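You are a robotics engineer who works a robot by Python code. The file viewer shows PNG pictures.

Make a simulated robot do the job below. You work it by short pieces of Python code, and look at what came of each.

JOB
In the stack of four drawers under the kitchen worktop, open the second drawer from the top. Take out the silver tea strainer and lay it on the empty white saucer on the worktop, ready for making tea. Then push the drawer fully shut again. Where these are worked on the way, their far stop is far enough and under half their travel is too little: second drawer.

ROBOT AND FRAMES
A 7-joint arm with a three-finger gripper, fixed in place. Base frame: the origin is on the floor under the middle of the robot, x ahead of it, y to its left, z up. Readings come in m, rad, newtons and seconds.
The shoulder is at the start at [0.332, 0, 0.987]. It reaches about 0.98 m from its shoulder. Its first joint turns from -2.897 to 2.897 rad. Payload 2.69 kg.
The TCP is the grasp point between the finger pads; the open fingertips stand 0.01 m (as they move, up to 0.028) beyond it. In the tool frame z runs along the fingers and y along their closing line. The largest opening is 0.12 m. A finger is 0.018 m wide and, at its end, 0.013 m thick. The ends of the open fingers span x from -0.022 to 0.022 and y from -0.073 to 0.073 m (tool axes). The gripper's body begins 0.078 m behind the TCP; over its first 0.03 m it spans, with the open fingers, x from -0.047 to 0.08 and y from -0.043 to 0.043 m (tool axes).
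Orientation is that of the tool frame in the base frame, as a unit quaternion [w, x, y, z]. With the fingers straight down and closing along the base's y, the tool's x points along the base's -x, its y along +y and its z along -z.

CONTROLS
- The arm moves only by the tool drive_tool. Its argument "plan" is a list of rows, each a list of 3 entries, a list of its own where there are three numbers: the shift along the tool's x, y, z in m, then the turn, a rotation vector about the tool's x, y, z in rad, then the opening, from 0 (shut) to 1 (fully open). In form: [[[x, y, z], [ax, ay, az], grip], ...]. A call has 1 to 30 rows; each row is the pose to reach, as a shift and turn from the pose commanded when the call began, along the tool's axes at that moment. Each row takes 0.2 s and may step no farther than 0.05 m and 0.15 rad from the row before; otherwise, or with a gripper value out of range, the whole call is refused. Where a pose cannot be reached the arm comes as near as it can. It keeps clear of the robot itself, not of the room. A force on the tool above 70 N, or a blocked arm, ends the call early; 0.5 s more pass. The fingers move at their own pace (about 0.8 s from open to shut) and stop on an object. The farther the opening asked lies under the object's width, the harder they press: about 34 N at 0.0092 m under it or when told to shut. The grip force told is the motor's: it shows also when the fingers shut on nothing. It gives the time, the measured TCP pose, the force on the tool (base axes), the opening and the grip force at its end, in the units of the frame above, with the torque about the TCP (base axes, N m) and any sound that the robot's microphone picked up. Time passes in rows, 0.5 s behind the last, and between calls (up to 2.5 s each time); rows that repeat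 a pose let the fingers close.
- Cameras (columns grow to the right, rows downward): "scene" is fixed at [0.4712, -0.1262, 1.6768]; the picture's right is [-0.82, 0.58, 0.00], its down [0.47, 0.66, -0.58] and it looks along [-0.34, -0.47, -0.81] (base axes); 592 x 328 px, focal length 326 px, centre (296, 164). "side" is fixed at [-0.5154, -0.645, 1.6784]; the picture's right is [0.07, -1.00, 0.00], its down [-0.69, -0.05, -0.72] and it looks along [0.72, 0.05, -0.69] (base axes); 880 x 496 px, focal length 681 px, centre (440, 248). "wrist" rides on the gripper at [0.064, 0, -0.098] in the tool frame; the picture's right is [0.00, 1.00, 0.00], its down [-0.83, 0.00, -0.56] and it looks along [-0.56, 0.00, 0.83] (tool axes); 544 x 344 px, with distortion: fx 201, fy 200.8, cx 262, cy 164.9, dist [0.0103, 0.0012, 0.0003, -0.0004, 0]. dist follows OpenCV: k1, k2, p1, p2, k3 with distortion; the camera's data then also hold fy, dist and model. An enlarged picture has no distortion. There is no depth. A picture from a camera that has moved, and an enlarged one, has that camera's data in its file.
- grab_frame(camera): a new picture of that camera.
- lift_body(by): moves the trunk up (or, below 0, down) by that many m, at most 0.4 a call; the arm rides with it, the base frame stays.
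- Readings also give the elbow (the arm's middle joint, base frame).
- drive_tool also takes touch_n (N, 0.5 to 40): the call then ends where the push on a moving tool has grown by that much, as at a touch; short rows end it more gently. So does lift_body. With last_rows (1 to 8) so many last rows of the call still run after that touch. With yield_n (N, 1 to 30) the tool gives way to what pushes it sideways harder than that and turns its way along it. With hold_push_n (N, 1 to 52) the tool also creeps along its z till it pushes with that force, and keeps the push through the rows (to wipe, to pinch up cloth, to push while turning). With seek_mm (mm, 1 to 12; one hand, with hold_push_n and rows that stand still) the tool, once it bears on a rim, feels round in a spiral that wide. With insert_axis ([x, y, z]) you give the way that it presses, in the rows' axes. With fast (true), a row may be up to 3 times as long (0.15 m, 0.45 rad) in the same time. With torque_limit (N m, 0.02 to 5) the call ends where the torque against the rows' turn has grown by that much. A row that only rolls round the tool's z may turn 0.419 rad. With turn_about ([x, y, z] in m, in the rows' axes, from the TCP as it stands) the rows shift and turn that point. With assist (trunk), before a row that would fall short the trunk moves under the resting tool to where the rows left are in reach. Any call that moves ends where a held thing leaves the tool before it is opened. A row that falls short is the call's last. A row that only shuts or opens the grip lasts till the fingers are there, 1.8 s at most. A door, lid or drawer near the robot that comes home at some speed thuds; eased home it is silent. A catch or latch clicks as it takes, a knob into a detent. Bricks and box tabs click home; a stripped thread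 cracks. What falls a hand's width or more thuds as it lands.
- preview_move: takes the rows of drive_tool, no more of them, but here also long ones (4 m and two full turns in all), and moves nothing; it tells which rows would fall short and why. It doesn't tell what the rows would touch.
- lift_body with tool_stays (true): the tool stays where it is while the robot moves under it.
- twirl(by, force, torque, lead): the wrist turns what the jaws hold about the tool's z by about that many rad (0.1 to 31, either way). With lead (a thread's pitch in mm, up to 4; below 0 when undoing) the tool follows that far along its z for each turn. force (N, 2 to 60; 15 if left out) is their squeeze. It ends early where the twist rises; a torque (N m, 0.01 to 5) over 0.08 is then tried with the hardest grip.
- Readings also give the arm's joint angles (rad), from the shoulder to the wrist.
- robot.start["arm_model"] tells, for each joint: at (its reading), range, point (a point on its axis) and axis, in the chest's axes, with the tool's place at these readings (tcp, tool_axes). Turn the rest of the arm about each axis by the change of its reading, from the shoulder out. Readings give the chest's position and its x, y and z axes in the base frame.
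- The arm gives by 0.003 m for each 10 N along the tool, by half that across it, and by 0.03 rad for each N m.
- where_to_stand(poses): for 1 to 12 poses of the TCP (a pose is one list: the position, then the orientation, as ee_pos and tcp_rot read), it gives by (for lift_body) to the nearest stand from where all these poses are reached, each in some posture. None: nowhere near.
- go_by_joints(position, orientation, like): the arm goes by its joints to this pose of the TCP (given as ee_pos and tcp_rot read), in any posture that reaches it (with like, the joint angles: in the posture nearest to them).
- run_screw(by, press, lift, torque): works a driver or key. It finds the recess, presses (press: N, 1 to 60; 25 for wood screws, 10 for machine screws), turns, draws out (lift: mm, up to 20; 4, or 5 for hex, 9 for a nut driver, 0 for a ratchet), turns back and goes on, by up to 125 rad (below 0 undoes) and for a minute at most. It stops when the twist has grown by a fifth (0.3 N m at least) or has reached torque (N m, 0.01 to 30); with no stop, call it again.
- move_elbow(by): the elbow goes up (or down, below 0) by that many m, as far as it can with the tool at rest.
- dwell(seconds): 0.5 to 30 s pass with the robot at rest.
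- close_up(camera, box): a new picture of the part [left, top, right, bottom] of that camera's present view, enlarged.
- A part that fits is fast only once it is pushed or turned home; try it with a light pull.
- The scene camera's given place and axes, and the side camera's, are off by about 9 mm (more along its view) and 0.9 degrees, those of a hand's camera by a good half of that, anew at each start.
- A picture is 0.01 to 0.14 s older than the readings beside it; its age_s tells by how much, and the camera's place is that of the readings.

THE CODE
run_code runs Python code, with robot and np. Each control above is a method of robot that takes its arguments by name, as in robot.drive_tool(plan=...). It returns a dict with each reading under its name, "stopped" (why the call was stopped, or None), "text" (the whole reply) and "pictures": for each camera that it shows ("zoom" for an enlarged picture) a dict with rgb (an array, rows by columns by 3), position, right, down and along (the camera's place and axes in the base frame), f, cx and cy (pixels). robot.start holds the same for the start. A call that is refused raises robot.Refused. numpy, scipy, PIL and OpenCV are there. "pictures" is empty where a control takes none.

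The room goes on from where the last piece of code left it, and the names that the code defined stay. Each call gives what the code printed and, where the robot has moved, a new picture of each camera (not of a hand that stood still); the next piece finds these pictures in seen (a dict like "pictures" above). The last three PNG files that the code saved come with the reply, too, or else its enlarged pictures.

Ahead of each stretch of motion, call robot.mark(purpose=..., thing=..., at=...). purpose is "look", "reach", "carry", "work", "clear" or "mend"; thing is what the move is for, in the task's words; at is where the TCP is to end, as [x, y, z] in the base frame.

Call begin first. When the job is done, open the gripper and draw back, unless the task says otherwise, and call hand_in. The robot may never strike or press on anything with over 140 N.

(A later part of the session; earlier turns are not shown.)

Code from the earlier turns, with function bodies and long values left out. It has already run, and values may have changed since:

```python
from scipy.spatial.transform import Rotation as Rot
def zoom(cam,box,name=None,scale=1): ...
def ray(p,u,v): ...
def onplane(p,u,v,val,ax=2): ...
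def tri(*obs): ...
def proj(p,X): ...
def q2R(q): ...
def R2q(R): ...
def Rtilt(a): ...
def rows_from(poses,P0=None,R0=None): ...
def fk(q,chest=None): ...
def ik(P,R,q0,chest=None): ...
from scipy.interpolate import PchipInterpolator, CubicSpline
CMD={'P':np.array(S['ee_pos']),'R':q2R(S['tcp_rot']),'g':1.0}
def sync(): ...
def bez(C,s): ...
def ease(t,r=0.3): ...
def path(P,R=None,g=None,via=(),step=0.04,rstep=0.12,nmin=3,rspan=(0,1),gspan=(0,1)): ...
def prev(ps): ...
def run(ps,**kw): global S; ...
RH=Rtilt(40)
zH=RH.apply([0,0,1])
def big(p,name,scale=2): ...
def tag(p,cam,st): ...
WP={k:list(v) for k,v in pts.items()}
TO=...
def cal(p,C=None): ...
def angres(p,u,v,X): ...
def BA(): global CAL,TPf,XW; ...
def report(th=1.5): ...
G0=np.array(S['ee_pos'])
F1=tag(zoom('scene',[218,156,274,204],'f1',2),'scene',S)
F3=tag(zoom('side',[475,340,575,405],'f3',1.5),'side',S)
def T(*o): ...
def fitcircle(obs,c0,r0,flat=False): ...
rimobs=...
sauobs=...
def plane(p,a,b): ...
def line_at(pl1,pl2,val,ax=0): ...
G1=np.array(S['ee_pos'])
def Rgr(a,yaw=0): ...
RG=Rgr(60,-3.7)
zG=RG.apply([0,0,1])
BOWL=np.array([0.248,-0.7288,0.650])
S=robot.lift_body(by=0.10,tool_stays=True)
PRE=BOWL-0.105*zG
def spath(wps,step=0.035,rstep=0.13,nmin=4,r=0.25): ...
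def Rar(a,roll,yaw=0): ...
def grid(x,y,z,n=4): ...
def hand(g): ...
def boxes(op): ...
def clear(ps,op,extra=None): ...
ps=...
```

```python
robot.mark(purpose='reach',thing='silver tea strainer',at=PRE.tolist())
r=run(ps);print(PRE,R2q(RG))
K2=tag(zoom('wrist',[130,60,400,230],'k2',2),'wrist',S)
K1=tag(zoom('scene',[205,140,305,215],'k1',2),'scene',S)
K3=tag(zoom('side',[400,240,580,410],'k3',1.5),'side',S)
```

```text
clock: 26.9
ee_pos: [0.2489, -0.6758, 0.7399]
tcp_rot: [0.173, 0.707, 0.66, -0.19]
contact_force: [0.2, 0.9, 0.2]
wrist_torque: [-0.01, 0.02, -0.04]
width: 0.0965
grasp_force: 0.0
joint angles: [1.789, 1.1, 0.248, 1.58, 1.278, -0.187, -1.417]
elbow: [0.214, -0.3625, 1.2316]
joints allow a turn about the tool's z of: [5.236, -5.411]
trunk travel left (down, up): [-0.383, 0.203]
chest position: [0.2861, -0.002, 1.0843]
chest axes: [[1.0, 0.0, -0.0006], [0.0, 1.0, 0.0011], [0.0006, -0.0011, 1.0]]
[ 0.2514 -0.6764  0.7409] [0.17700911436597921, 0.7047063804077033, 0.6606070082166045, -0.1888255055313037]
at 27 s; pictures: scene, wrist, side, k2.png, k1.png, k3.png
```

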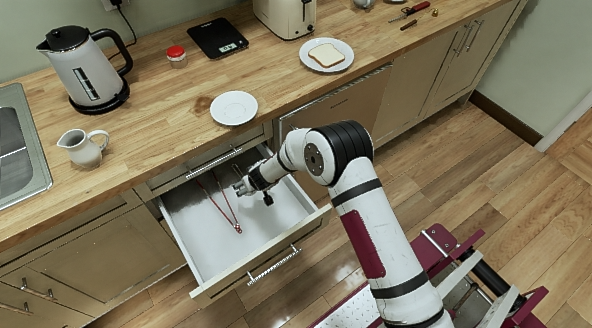

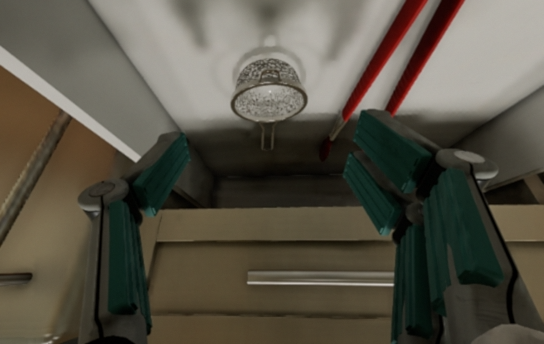

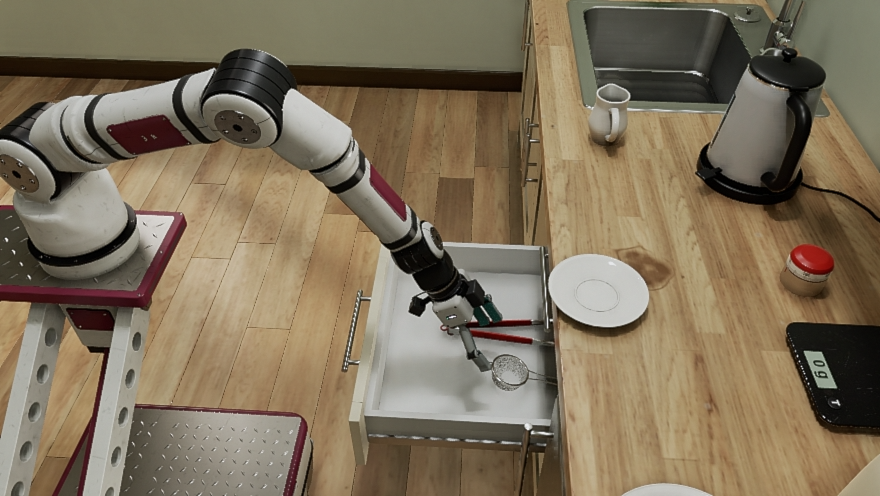

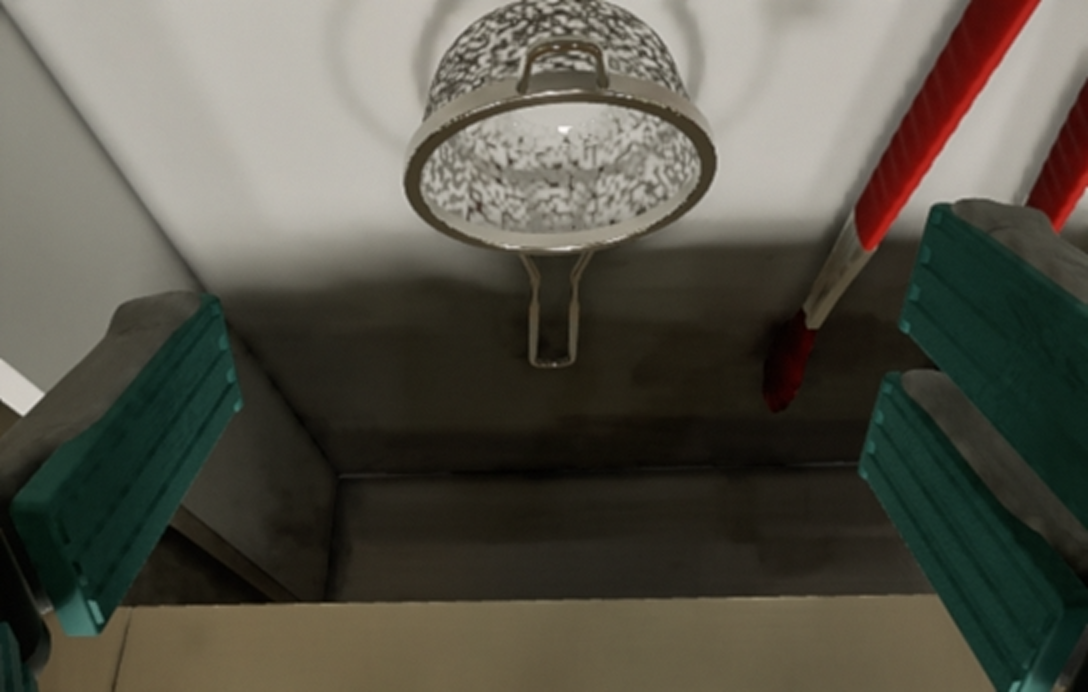

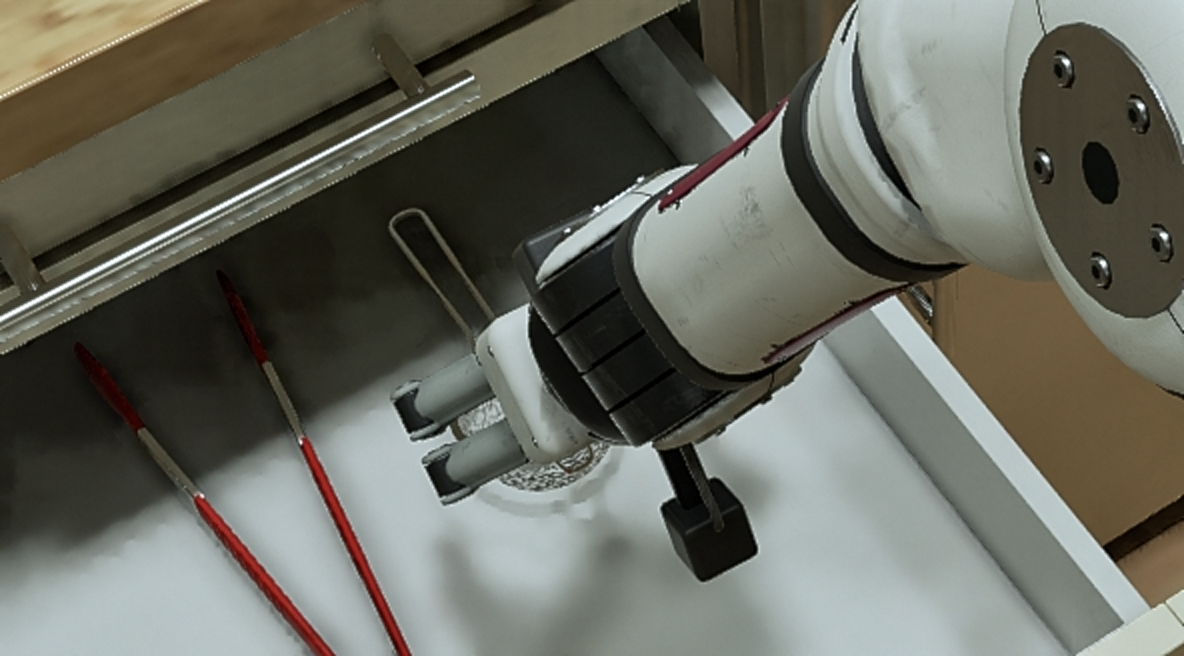

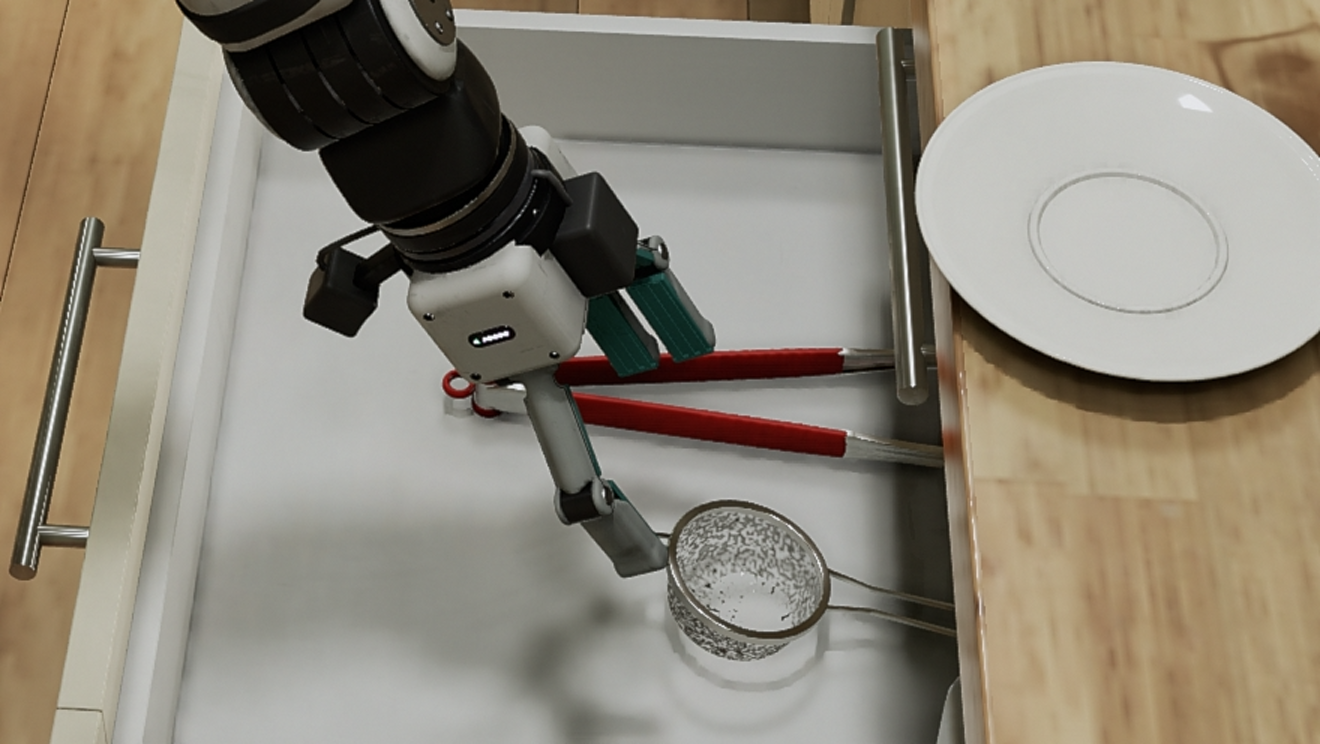

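```python
TO[0][1].append((K3,428,316));TO[1][1].append((K3,475,376));TO[2][1].append((K3,508,294));TO[3][1].append((K3,554,355))
WP['lug']=[(F1,692,512),(F3,214,283),(K2,564,42)]
WP['hend']=[(F1,421,110),(K2,552,364)]
WP['k1']=[(F1,522,301),(F3,816,394),(K2,573,285)]
WP['k2']=[(F1,561,279),(F3,820,454),(K2,537,284)]
BA();report()
rimobs2=rimobs+[(K2,[(412,182),(432,142),(490,108),(560,97),(630,103),(690,132),(708,165),(690,206),(630,241),(560,251),(490,246),(430,216)])]
print(fitcircle(rimobs2,[0.24,-0.72,0.63],0.035),fitcircle(rimobs,[0.24,-0.72,0.63],0.035))
# finger tip reach at this opening, and rear box
def intool(p,u,v,val,ax):
    o,d=ray(cal(p),u,v);o=p['R'].inv().apply(o-p['P']);d=p['R'].inv().apply(d);return o+d*(val-o[ax])/d[ax]
print('tips',intool(K2,219,296,-0.048,1),intool(K2,243,402,-0.048,1),intool(K2,932,206,0.048,1),intool(K2,860,472,0.048,1),intool(K3,676,362,0.048,1),intool(K3,620,576,-0.06,1),intool(K3,666,566,-0.06,1))
print('box',[intool(K3,u,v,y,1) for u,v,y in ((634,280,-0.02),(596,174,0.02),(638,232,0.02),(590,220,-0.02))])
print(clear([(BOWL-0.005*zG,RG,0.8)],0.358))
```

```text
rms 0.3947768015648862 2.5182506284611046
scene [ 0.0027  0.003   0.0046 -0.0048  0.0048 -0.0163]
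side [ 0.0021 -0.0019  0.0006  0.0047  0.0003  0.0012]
wrist [-0.0053 -0.0003  0.0139  0.0029  0.0023  0.0059]
{'sx': 0.0169, 'z1': -0.0923, 'z2': -0.128, 'sy': -0.0417, 'kx': 0.0094, 'kya': 0.0728, 'kza': -0.0413, 'kyb': 0.035, 'kzb': -0.022, 'tzb': 0.0259}
h1+ [ 0.4254 -0.7782  0.7966]
h1- [ 0.2261 -0.7779  0.7965]
h2+ [ 0.4254 -0.7781  0.6544]
h2- [ 0.2261 -0.778   0.6544]
h3+ [ 0.4252 -0.7784  0.5105]
h3- [ 0.2261 -0.7777  0.5105]
h4+ [ 0.4251 -0.7784  0.4083]
h4- [ 0.2261 -0.778   0.4083]
ring [ 0.2001 -0.8392  0.9154]
pb2+ [ 0.4052 -0.8153  0.6519]
pb3- [ 0.2455 -0.8151  0.5085]
pb4- [ 0.2457 -0.8145  0.4077]
pb4+ [ 0.4046 -0.8129  0.41  ]
c2b+ [ 0.5733 -0.818   0.5787]
floor [ 0.8131 -0.7829  0.    ]
lug [ 0.2481 -0.6813  0.6613]
hend [ 0.2377 -0.8685  0.6146]
k1 [ 0.2482 -0.7791  0.6413]
k2 [ 0.2374 -0.7795  0.6402]
pb4+ wrist 646 400 1.7 [641.1219 399.8494]
lug scene 692 512 2.1 [703.1266 513.0184]
k1 scene 522 301 1.7 [527.5633 293.8532]
(array([ 0.247 , -0.7276,  0.6524,  0.0339,  0.0309, -0.2409]), np.float64(0.0021724817695995755)) (array([ 0.2471, -0.7278,  0.6536,  0.034 ,  0.0483, -0.2457]), np.float64(0.0007037413576440055))
tips [ 0.0117 -0.048   0.0148] [-0.0049 -0.048   0.0146] [0.0212 0.048  0.0225] [-0.0234  0.048   0.0218] [-0.0044  0.048   0.0175] [ 0.0096 -0.06    0.0153] [-0.0104 -0.06    0.0156]
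box [array([-0.0506, -0.02  , -0.0974]), array([-0.0409,  0.02  , -0.118 ]), array([-0.0413,  0.02  , -0.0837]), array([-0.0503, -0.02  , -0.1321])]
{'top': (0.062, 0), 'cab': (0.048, 0), 'h1': (0.017, 0), 'front': (0.084, 0), 'bar': (0.17, 0), 'floor': (0.005, 0), 'sauc': (0.079, 0)}
at 27 s; pictures: none, as the robot has not moved
```

```python
sync()
BOWL=np.array([0.2463,-0.7275,0.651])
GP=BOWL-0.005*zG
ps=path(GP,RG,0.76,step=0.022)+[(GP,RG,0.76),(GP,RG,0.545)]
print(prev(ps))
robot.mark(purpose='reach',thing='silver tea strainer',at=GP.tolist())
r=run(ps);print(GP)
L3=tag(zoom('side',[440,300,580,410],'l3',1.5),'side',S)
L2=tag(big(robot.grab_frame(camera='wrist')['pictures']['wrist'],'l2',2),'wrist',S)
```

```text
every row is in reach
clock: 29.4
ee_pos: [0.2471, -0.7253, 0.6536]
tcp_rot: [0.179, 0.705, 0.66, -0.186]
contact_force: [0.0, 0.2, -0.1]
mean force: [0.31, 0.11, -0.01]
wrist_torque: [-0.01, -0.02, 0.03]
width: 0.0652
grasp_force: 0.1
joint angles: [1.758, 1.361, 0.225, 1.236, 1.712, -0.147, -1.887]
elbow: [0.2221, -0.385, 1.1304]
joints allow a turn about the tool's z of: [5.76, -1.047]
trunk travel left (down, up): [-0.383, 0.203]
chest position: [0.2863, -0.0021, 1.0838]
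chest axes: [[1.0, 0.0, -0.0005], [0.0, 1.0, 0.0012], [0.0005, -0.0012, 1.0]]
[ 0.2465 -0.725   0.6553]
at 30 s; pictures: scene, wrist, side, l3.png, l2.png
```

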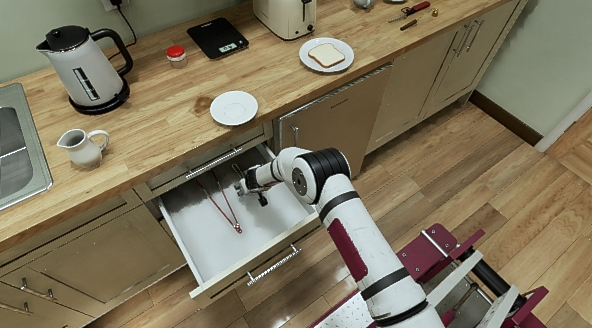

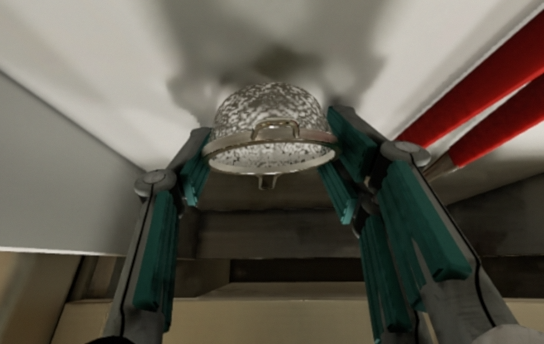

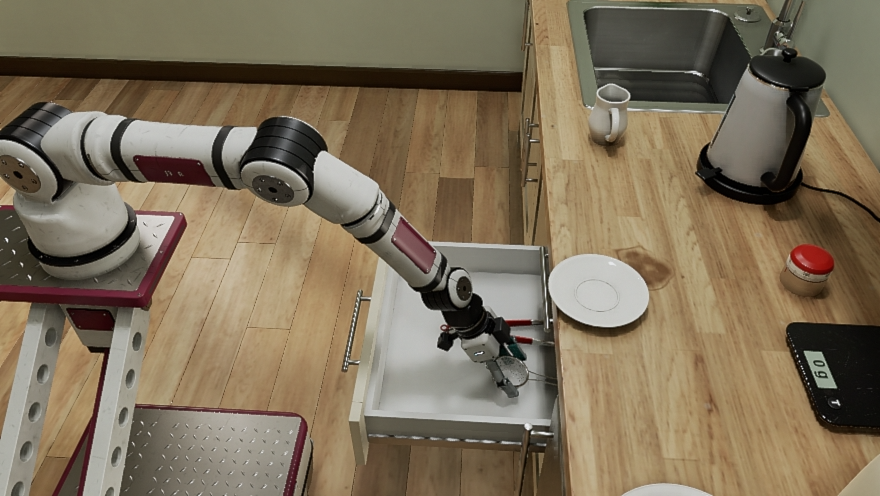

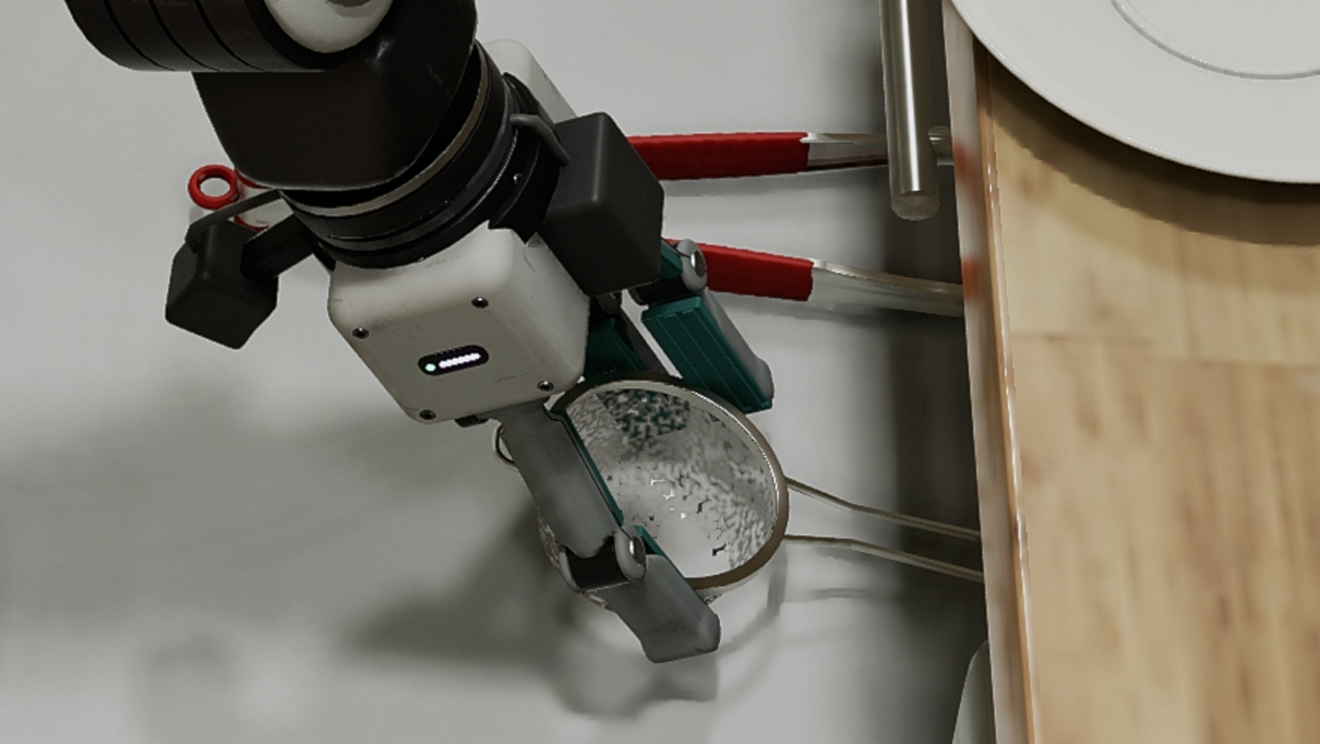

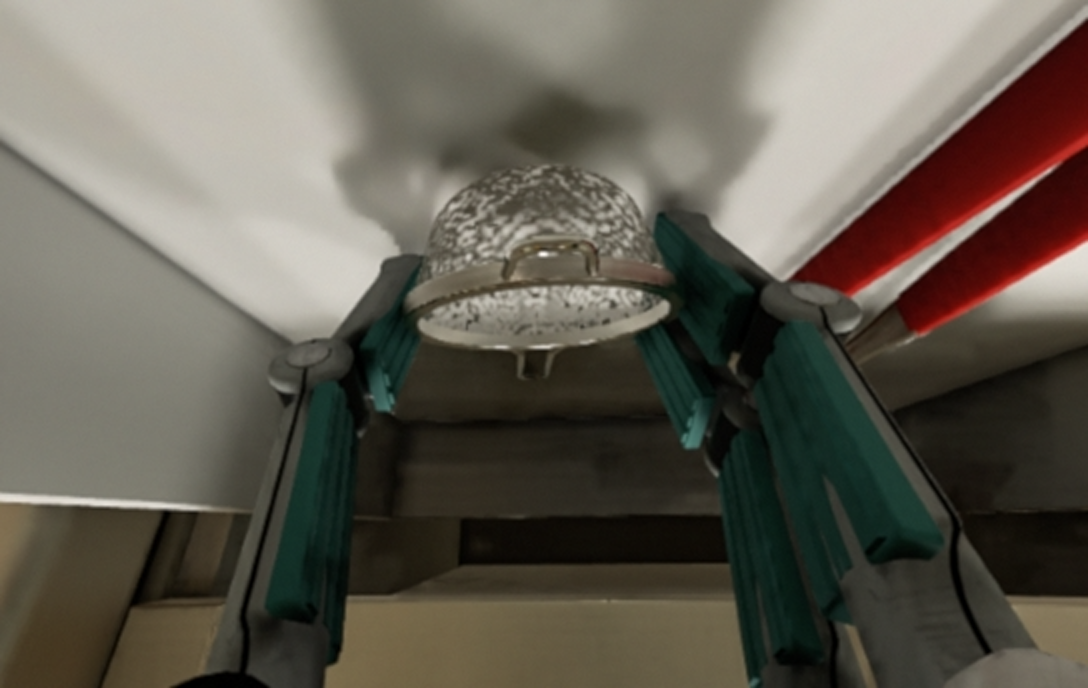

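```python
r=run([(CMD['P'],CMD['R'],0.485)])
L3=tag(zoom('side',[465,335,565,410],'l3',1.5),'side',S)
L2=tag(big(robot.grab_frame(camera='wrist')['pictures']['wrist'],'l2',2),'wrist',S)
```

```text
clock: 30.4
ee_pos: [0.2473, -0.7254, 0.6539]
tcp_rot: [0.179, 0.705, 0.66, -0.185]
contact_force: [0.5, -0.2, 0.2]
mean force: [0.09, -0.06, -0.19]
wrist_torque: [-0.01, 0.03, 0.0]
width: 0.0637
grasp_force: 14.9
joint angles: [1.759, 1.361, 0.23, 1.236, 1.716, -0.15, -1.894]
elbow: [0.2218, -0.3865, 1.1295]
joints allow a turn about the tool's z of: [5.76, -1.047]
trunk travel left (down, up): [-0.383, 0.203]
chest position: [0.2863, -0.0021, 1.0838]
chest axes: [[1.0, 0.0, -0.0005], [0.0, 1.0, 0.0012], [0.0005, -0.0012, 1.0]]
at 30 s; pictures: scene, wrist, side, l3.png, l2.png
```

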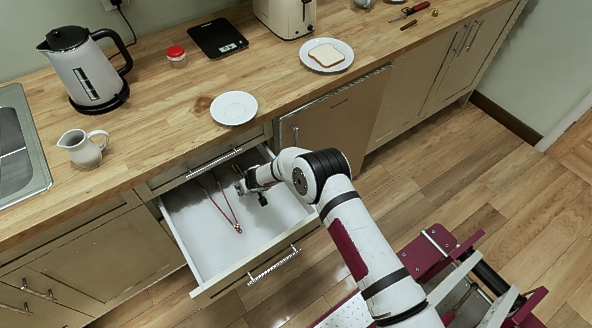

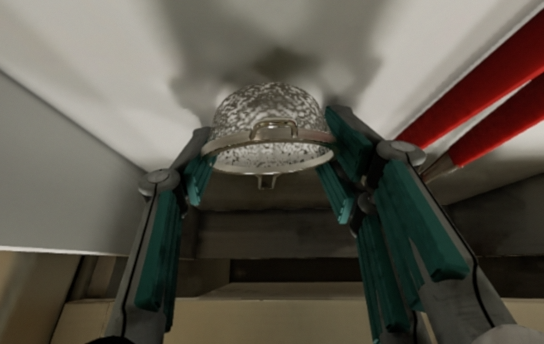

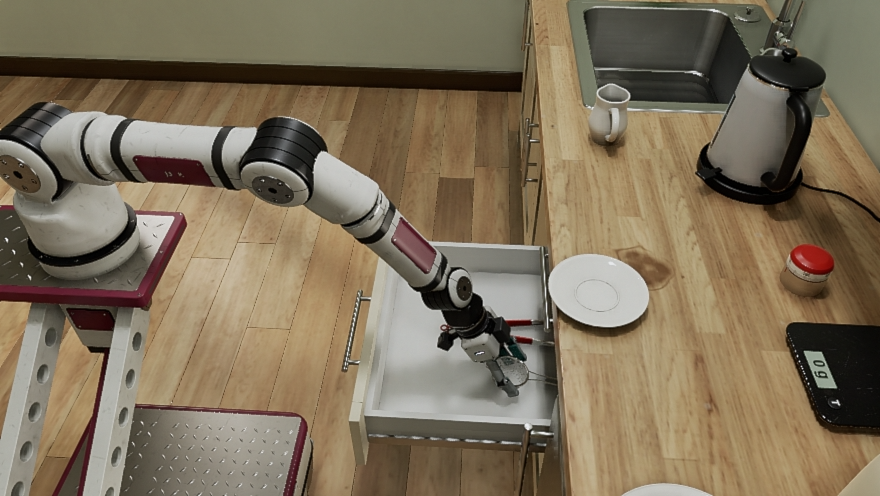

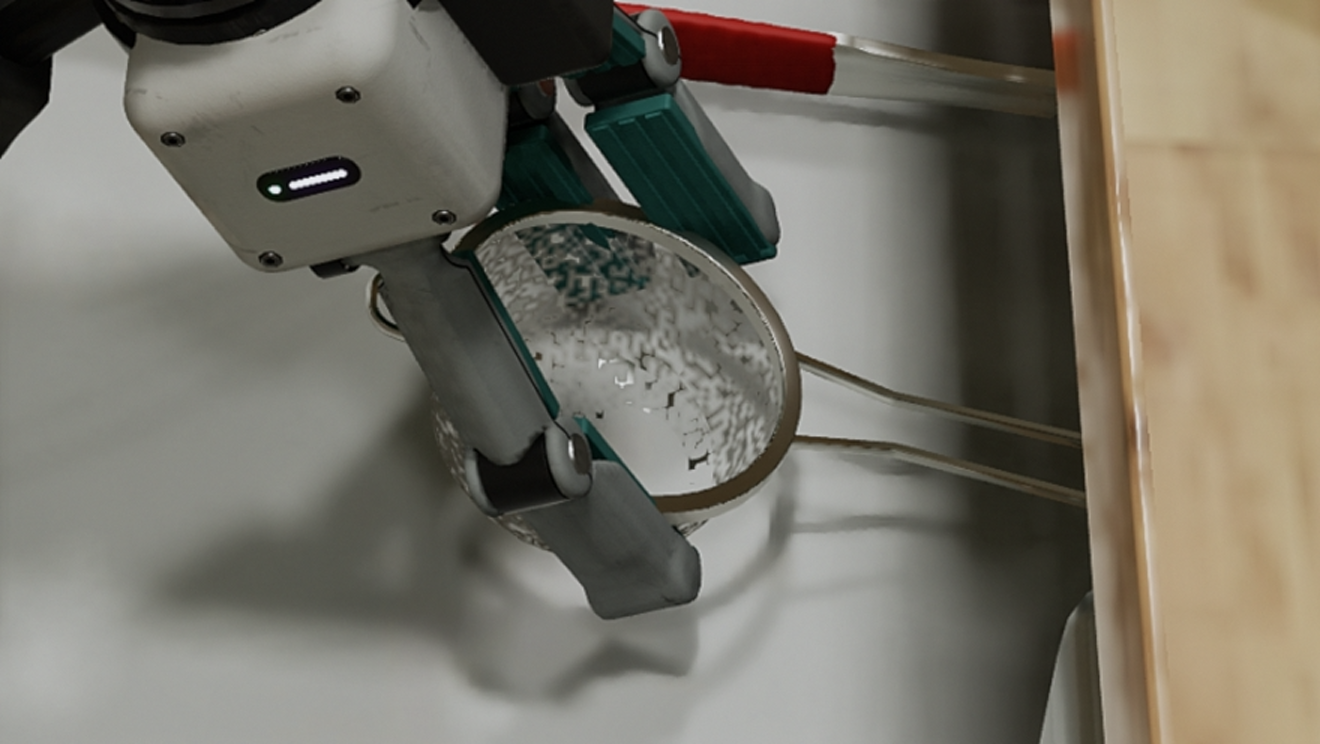

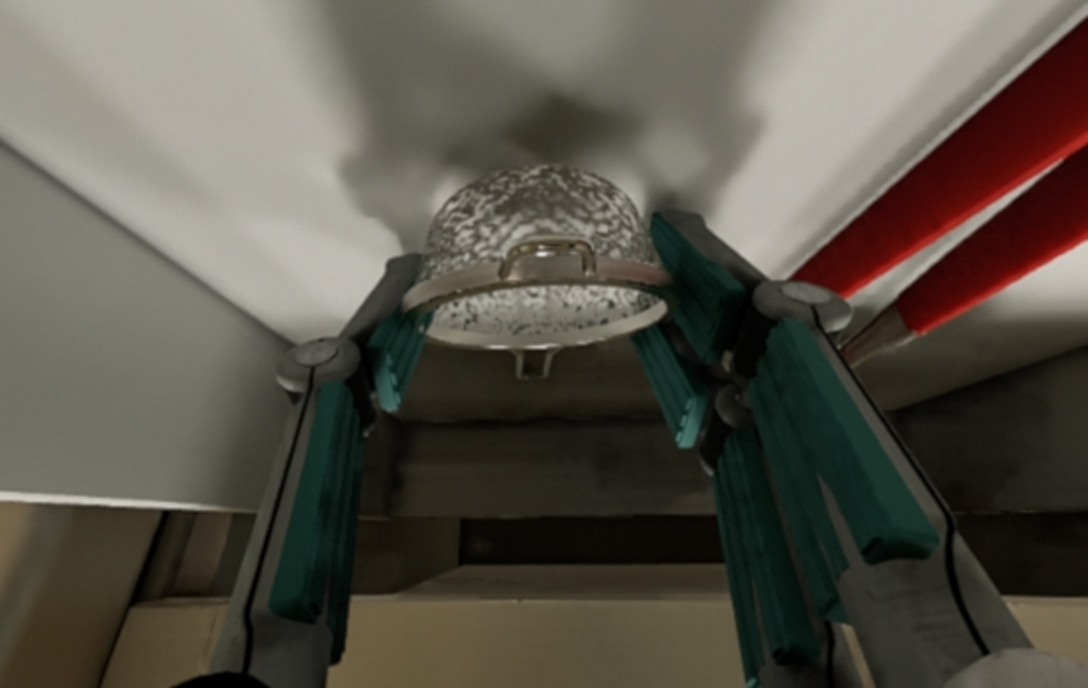

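```python
GPm=np.array(S['ee_pos']);RGm=q2R(S['tcp_rot'])
print('saucer rim',fitcircle(sauobs,[0.2,-0.84,0.93],0.075,True),XW['ring'])
STR=RGm.inv().apply(np.r_[np.linspace(XW['k1'],XW['hend'],6),[[0.246,-0.735,0.614],[0.246,-0.70,0.625]]]-GPm)
g=CMD['g']
TOP=np.array([0.215,-0.605,1.005])
ps=spath([([0.247,-0.705,0.69],RG,g),([0.246,-0.63,0.75],RG,g),([0.235,-0.578,0.86],RG,g),([0.222,-0.582,0.96],RG,g),(TOP,RG,g)],step=0.028)
PL=np.array([0.2012,-0.823,0.9545])
print(len(ps),prev(ps+[(PL+[0,0,0.05],RG,g),(PL,RG,g)]),clear(ps[3:],0.358,STR))
```

```text
saucer rim (array([ 0.1994, -0.8385,  0.9308,  0.0744,  0.    ,  0.0002]), np.float64(0.0020115115289112695)) [ 0.2001 -0.8392  0.9154]
19 every row is in reach {'top': (0.057, 10), 'cab': (0.038, 2), 'h1': (0.035, 0), 'front': (0.057, 2), 'bar': (0.146, 3), 'floor': (0.042, 0), 'sauc': (0.033, 12)}
at 30 s; pictures: scene, wrist, side
```

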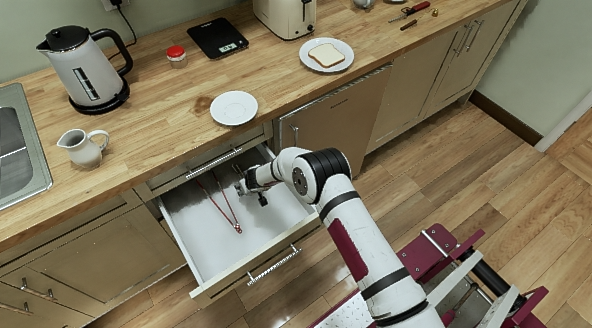

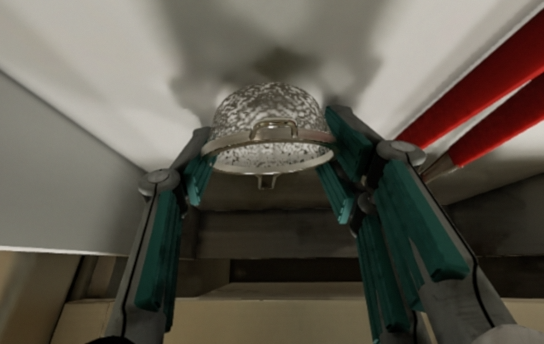

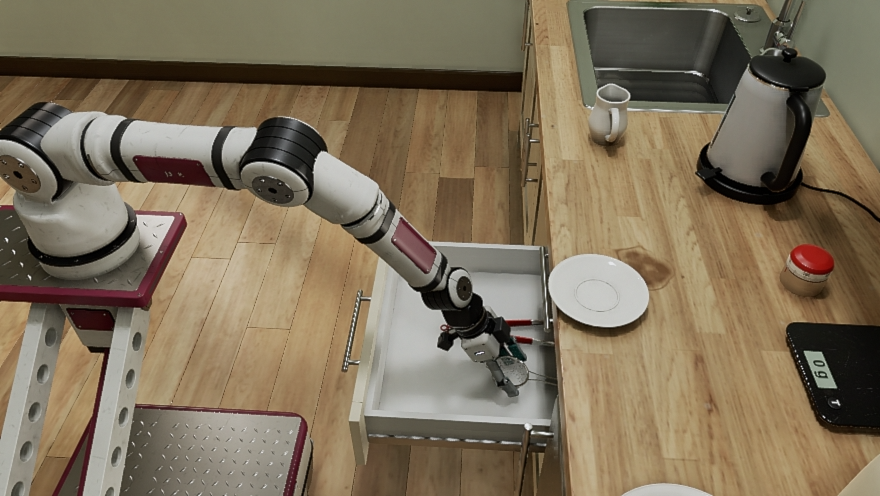

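```python
robot.mark(purpose='carry',thing='silver tea strainer',at=TOP.tolist())
r=run(ps)
M3=tag(zoom('side',[380,170,660,340],'m3',1.5),'side',S)
M2=tag(big(robot.grab_frame(camera='wrist')['pictures']['wrist'],'m2',2),'wrist',S)
M1=tag(zoom('scene',[200,80,320,160],'m1',2),'scene',S)
```

```text
clock: 34.8
ee_pos: [0.2147, -0.6041, 1.0057]
tcp_rot: [0.18, 0.703, 0.662, -0.187]
contact_force: [-0.6, 0.1, -1.3]
wrist_torque: [-0.01, 0.0, -0.01]
width: 0.0637
grasp_force: 15.1
joint angles: [1.232, 0.539, -0.621, 1.857, 0.911, 0.436, -0.833]
elbow: [0.3408, -0.2222, 1.4061]
joints allow a turn about the tool's z of: [4.014, -3.84]
trunk travel left (down, up): [-0.383, 0.203]
chest position: [0.2855, -0.0012, 1.085]
chest axes: [[1.0, 0.0, -0.0006], [0.0, 1.0, 0.0008], [0.0006, -0.0008, 1.0]]
at 35 s; pictures: scene, wrist, side, m3.png, m2.png, m1.png
```

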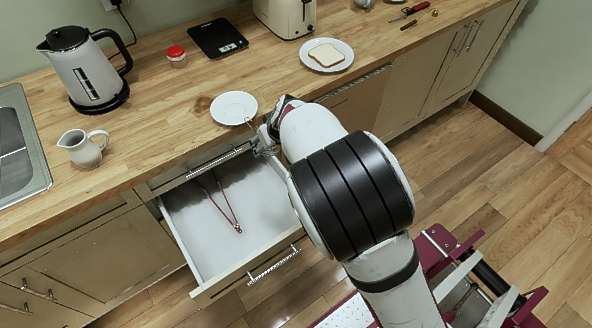

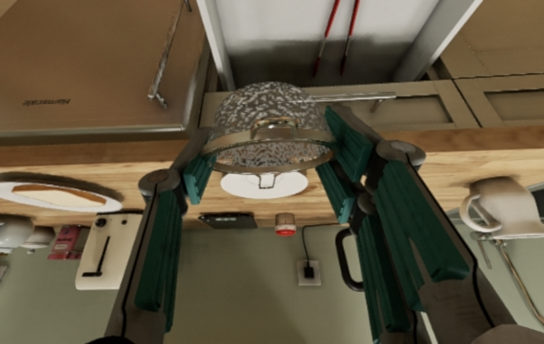

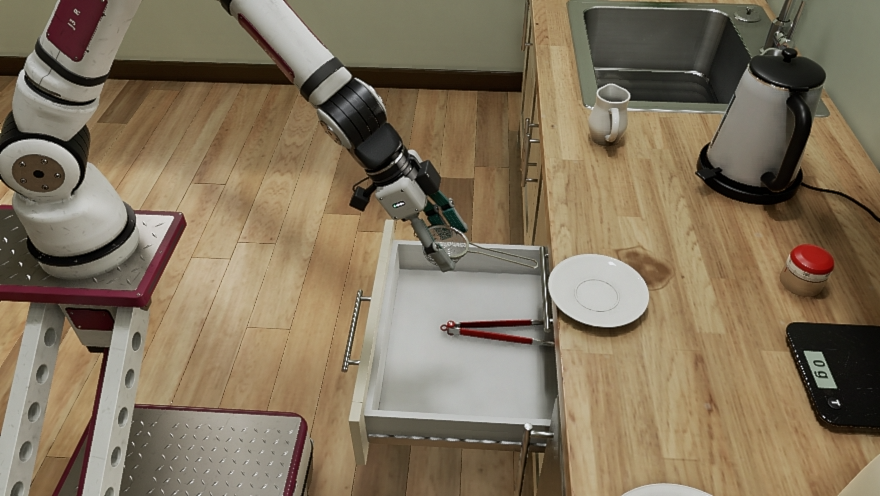

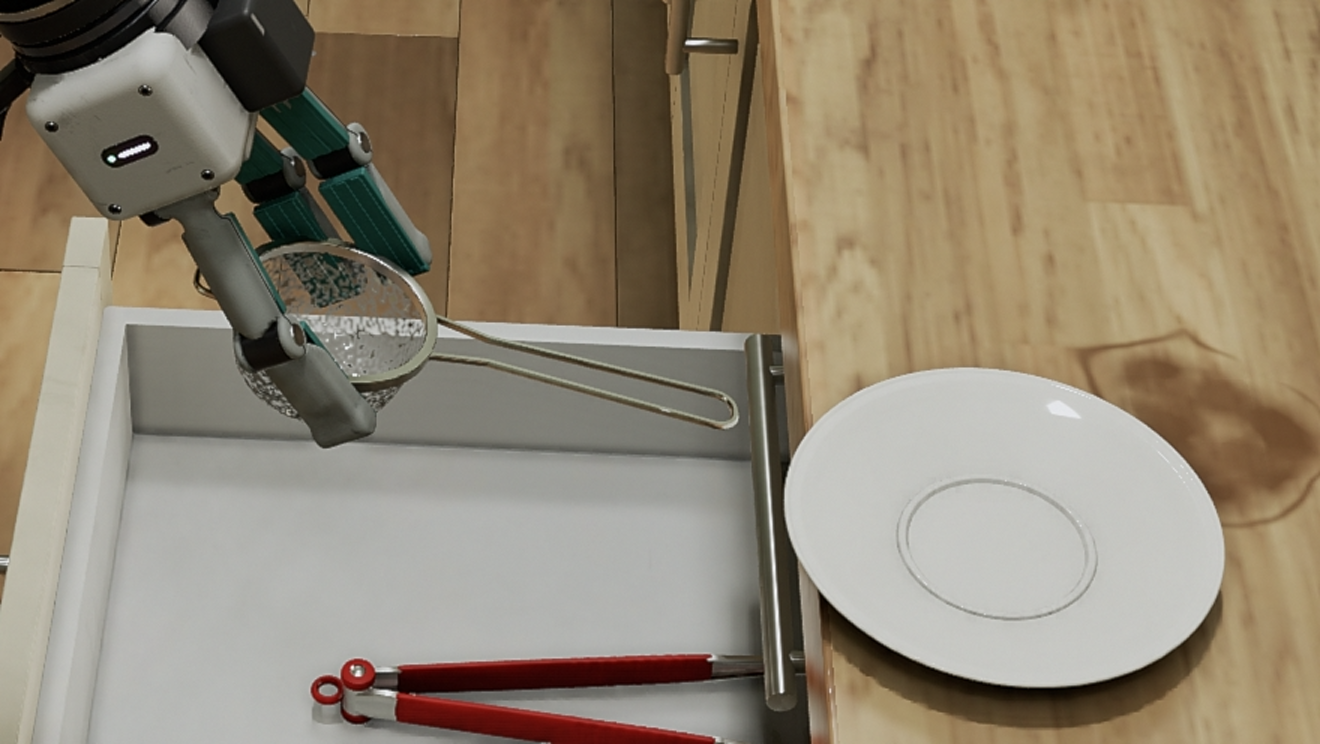

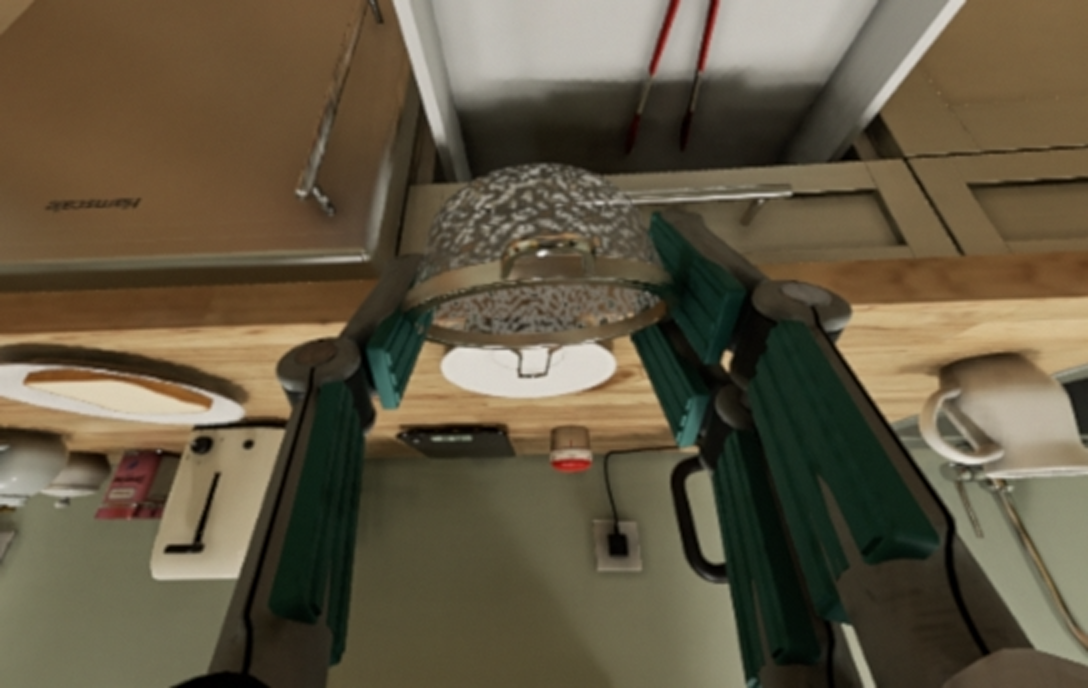

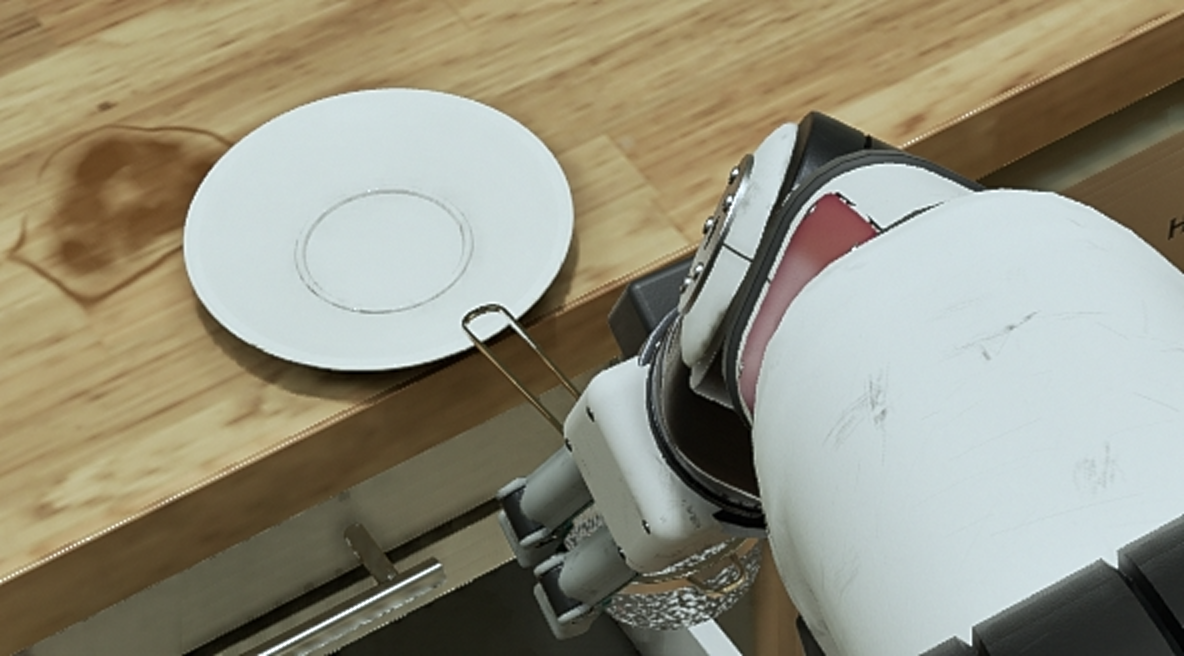

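```python
he_t=RGm.inv().apply(XW['hend']-GPm)
print('handle end seen',T((M1,479,310),(M3,735,411)),'expected',np.array(S['ee_pos'])+q2R(S['tcp_rot']).apply(he_t))
for (fn,o),uv in zip(TO[:4],[(52,126),(115,209),(146,91),(208,175)]):
    X=M3['P']+M3['R'].apply(fn(TPf));o_,d_=ray(cal(M3),*uv);print(o_+d_*((X-o_)@d_)-X)
OV=PL+[0,0,0.016]
ps=path(OV,via=[[0.207,-0.72,1.03],PL+[0,0,0.075]],step=0.028)
print(len(ps),prev(ps),clear(ps[:-4],0.358,STR))
robot.mark(purpose='carry',thing='silver tea strainer',at=PL.tolist())
r=run(ps);print(OV)
N3=tag(zoom('side',[530,220,720,340],'n3',1.5),'side',S)
N2=tag(big(robot.grab_frame(camera='wrist')['pictures']['wrist'],'n2',2),'wrist',S)
N1=tag(zoom('scene',[185,70,285,135],'n1',2),'scene',S)
```

```text
handle end seen (array([ 0.2056, -0.7432,  0.9705]), [2.7440021367077034e-05, 2.744002136732111e-05]) expected [ 0.2057 -0.7475  0.967 ]
[-0.0006 -0.0009 -0.0009]
[-0.0009 -0.0008 -0.0012]
[-0.0009 -0.001  -0.0013]
[-0.001  -0.0009 -0.0013]
16 every row is in reach {'top': (0.046, 11), 'cab': (0.083, 11), 'h1': (0.154, 11), 'front': (0.27, 0), 'bar': (0.353, 0), 'floor': (0.339, 11), 'sauc': (0.022, 11)}
clock: 38.4
ee_pos: [0.2033, -0.8223, 0.9691]
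tcp_rot: [0.179, 0.704, 0.661, -0.187]
contact_force: [0.1, -0.9, 0.9]
wrist_torque: [0.02, -0.03, 0.0]
width: 0.0637
grasp_force: 14.6
joint angles: [1.454, 1.148, -0.665, 0.784, 0.808, 0.857, -0.374]
elbow: [0.3057, -0.3705, 1.2185]
joints allow a turn about the tool's z of: [3.491, -2.967]
trunk travel left (down, up): [-0.383, 0.203]
chest position: [0.2854, -0.0017, 1.085]
chest axes: [[1.0, 0.0, -0.0006], [0.0, 1.0, 0.0013], [0.0006, -0.0013, 1.0]]
[ 0.2012 -0.823   0.9705]
at 38 s; pictures: scene, wrist, side, n3.png, n2.png, n1.png
```

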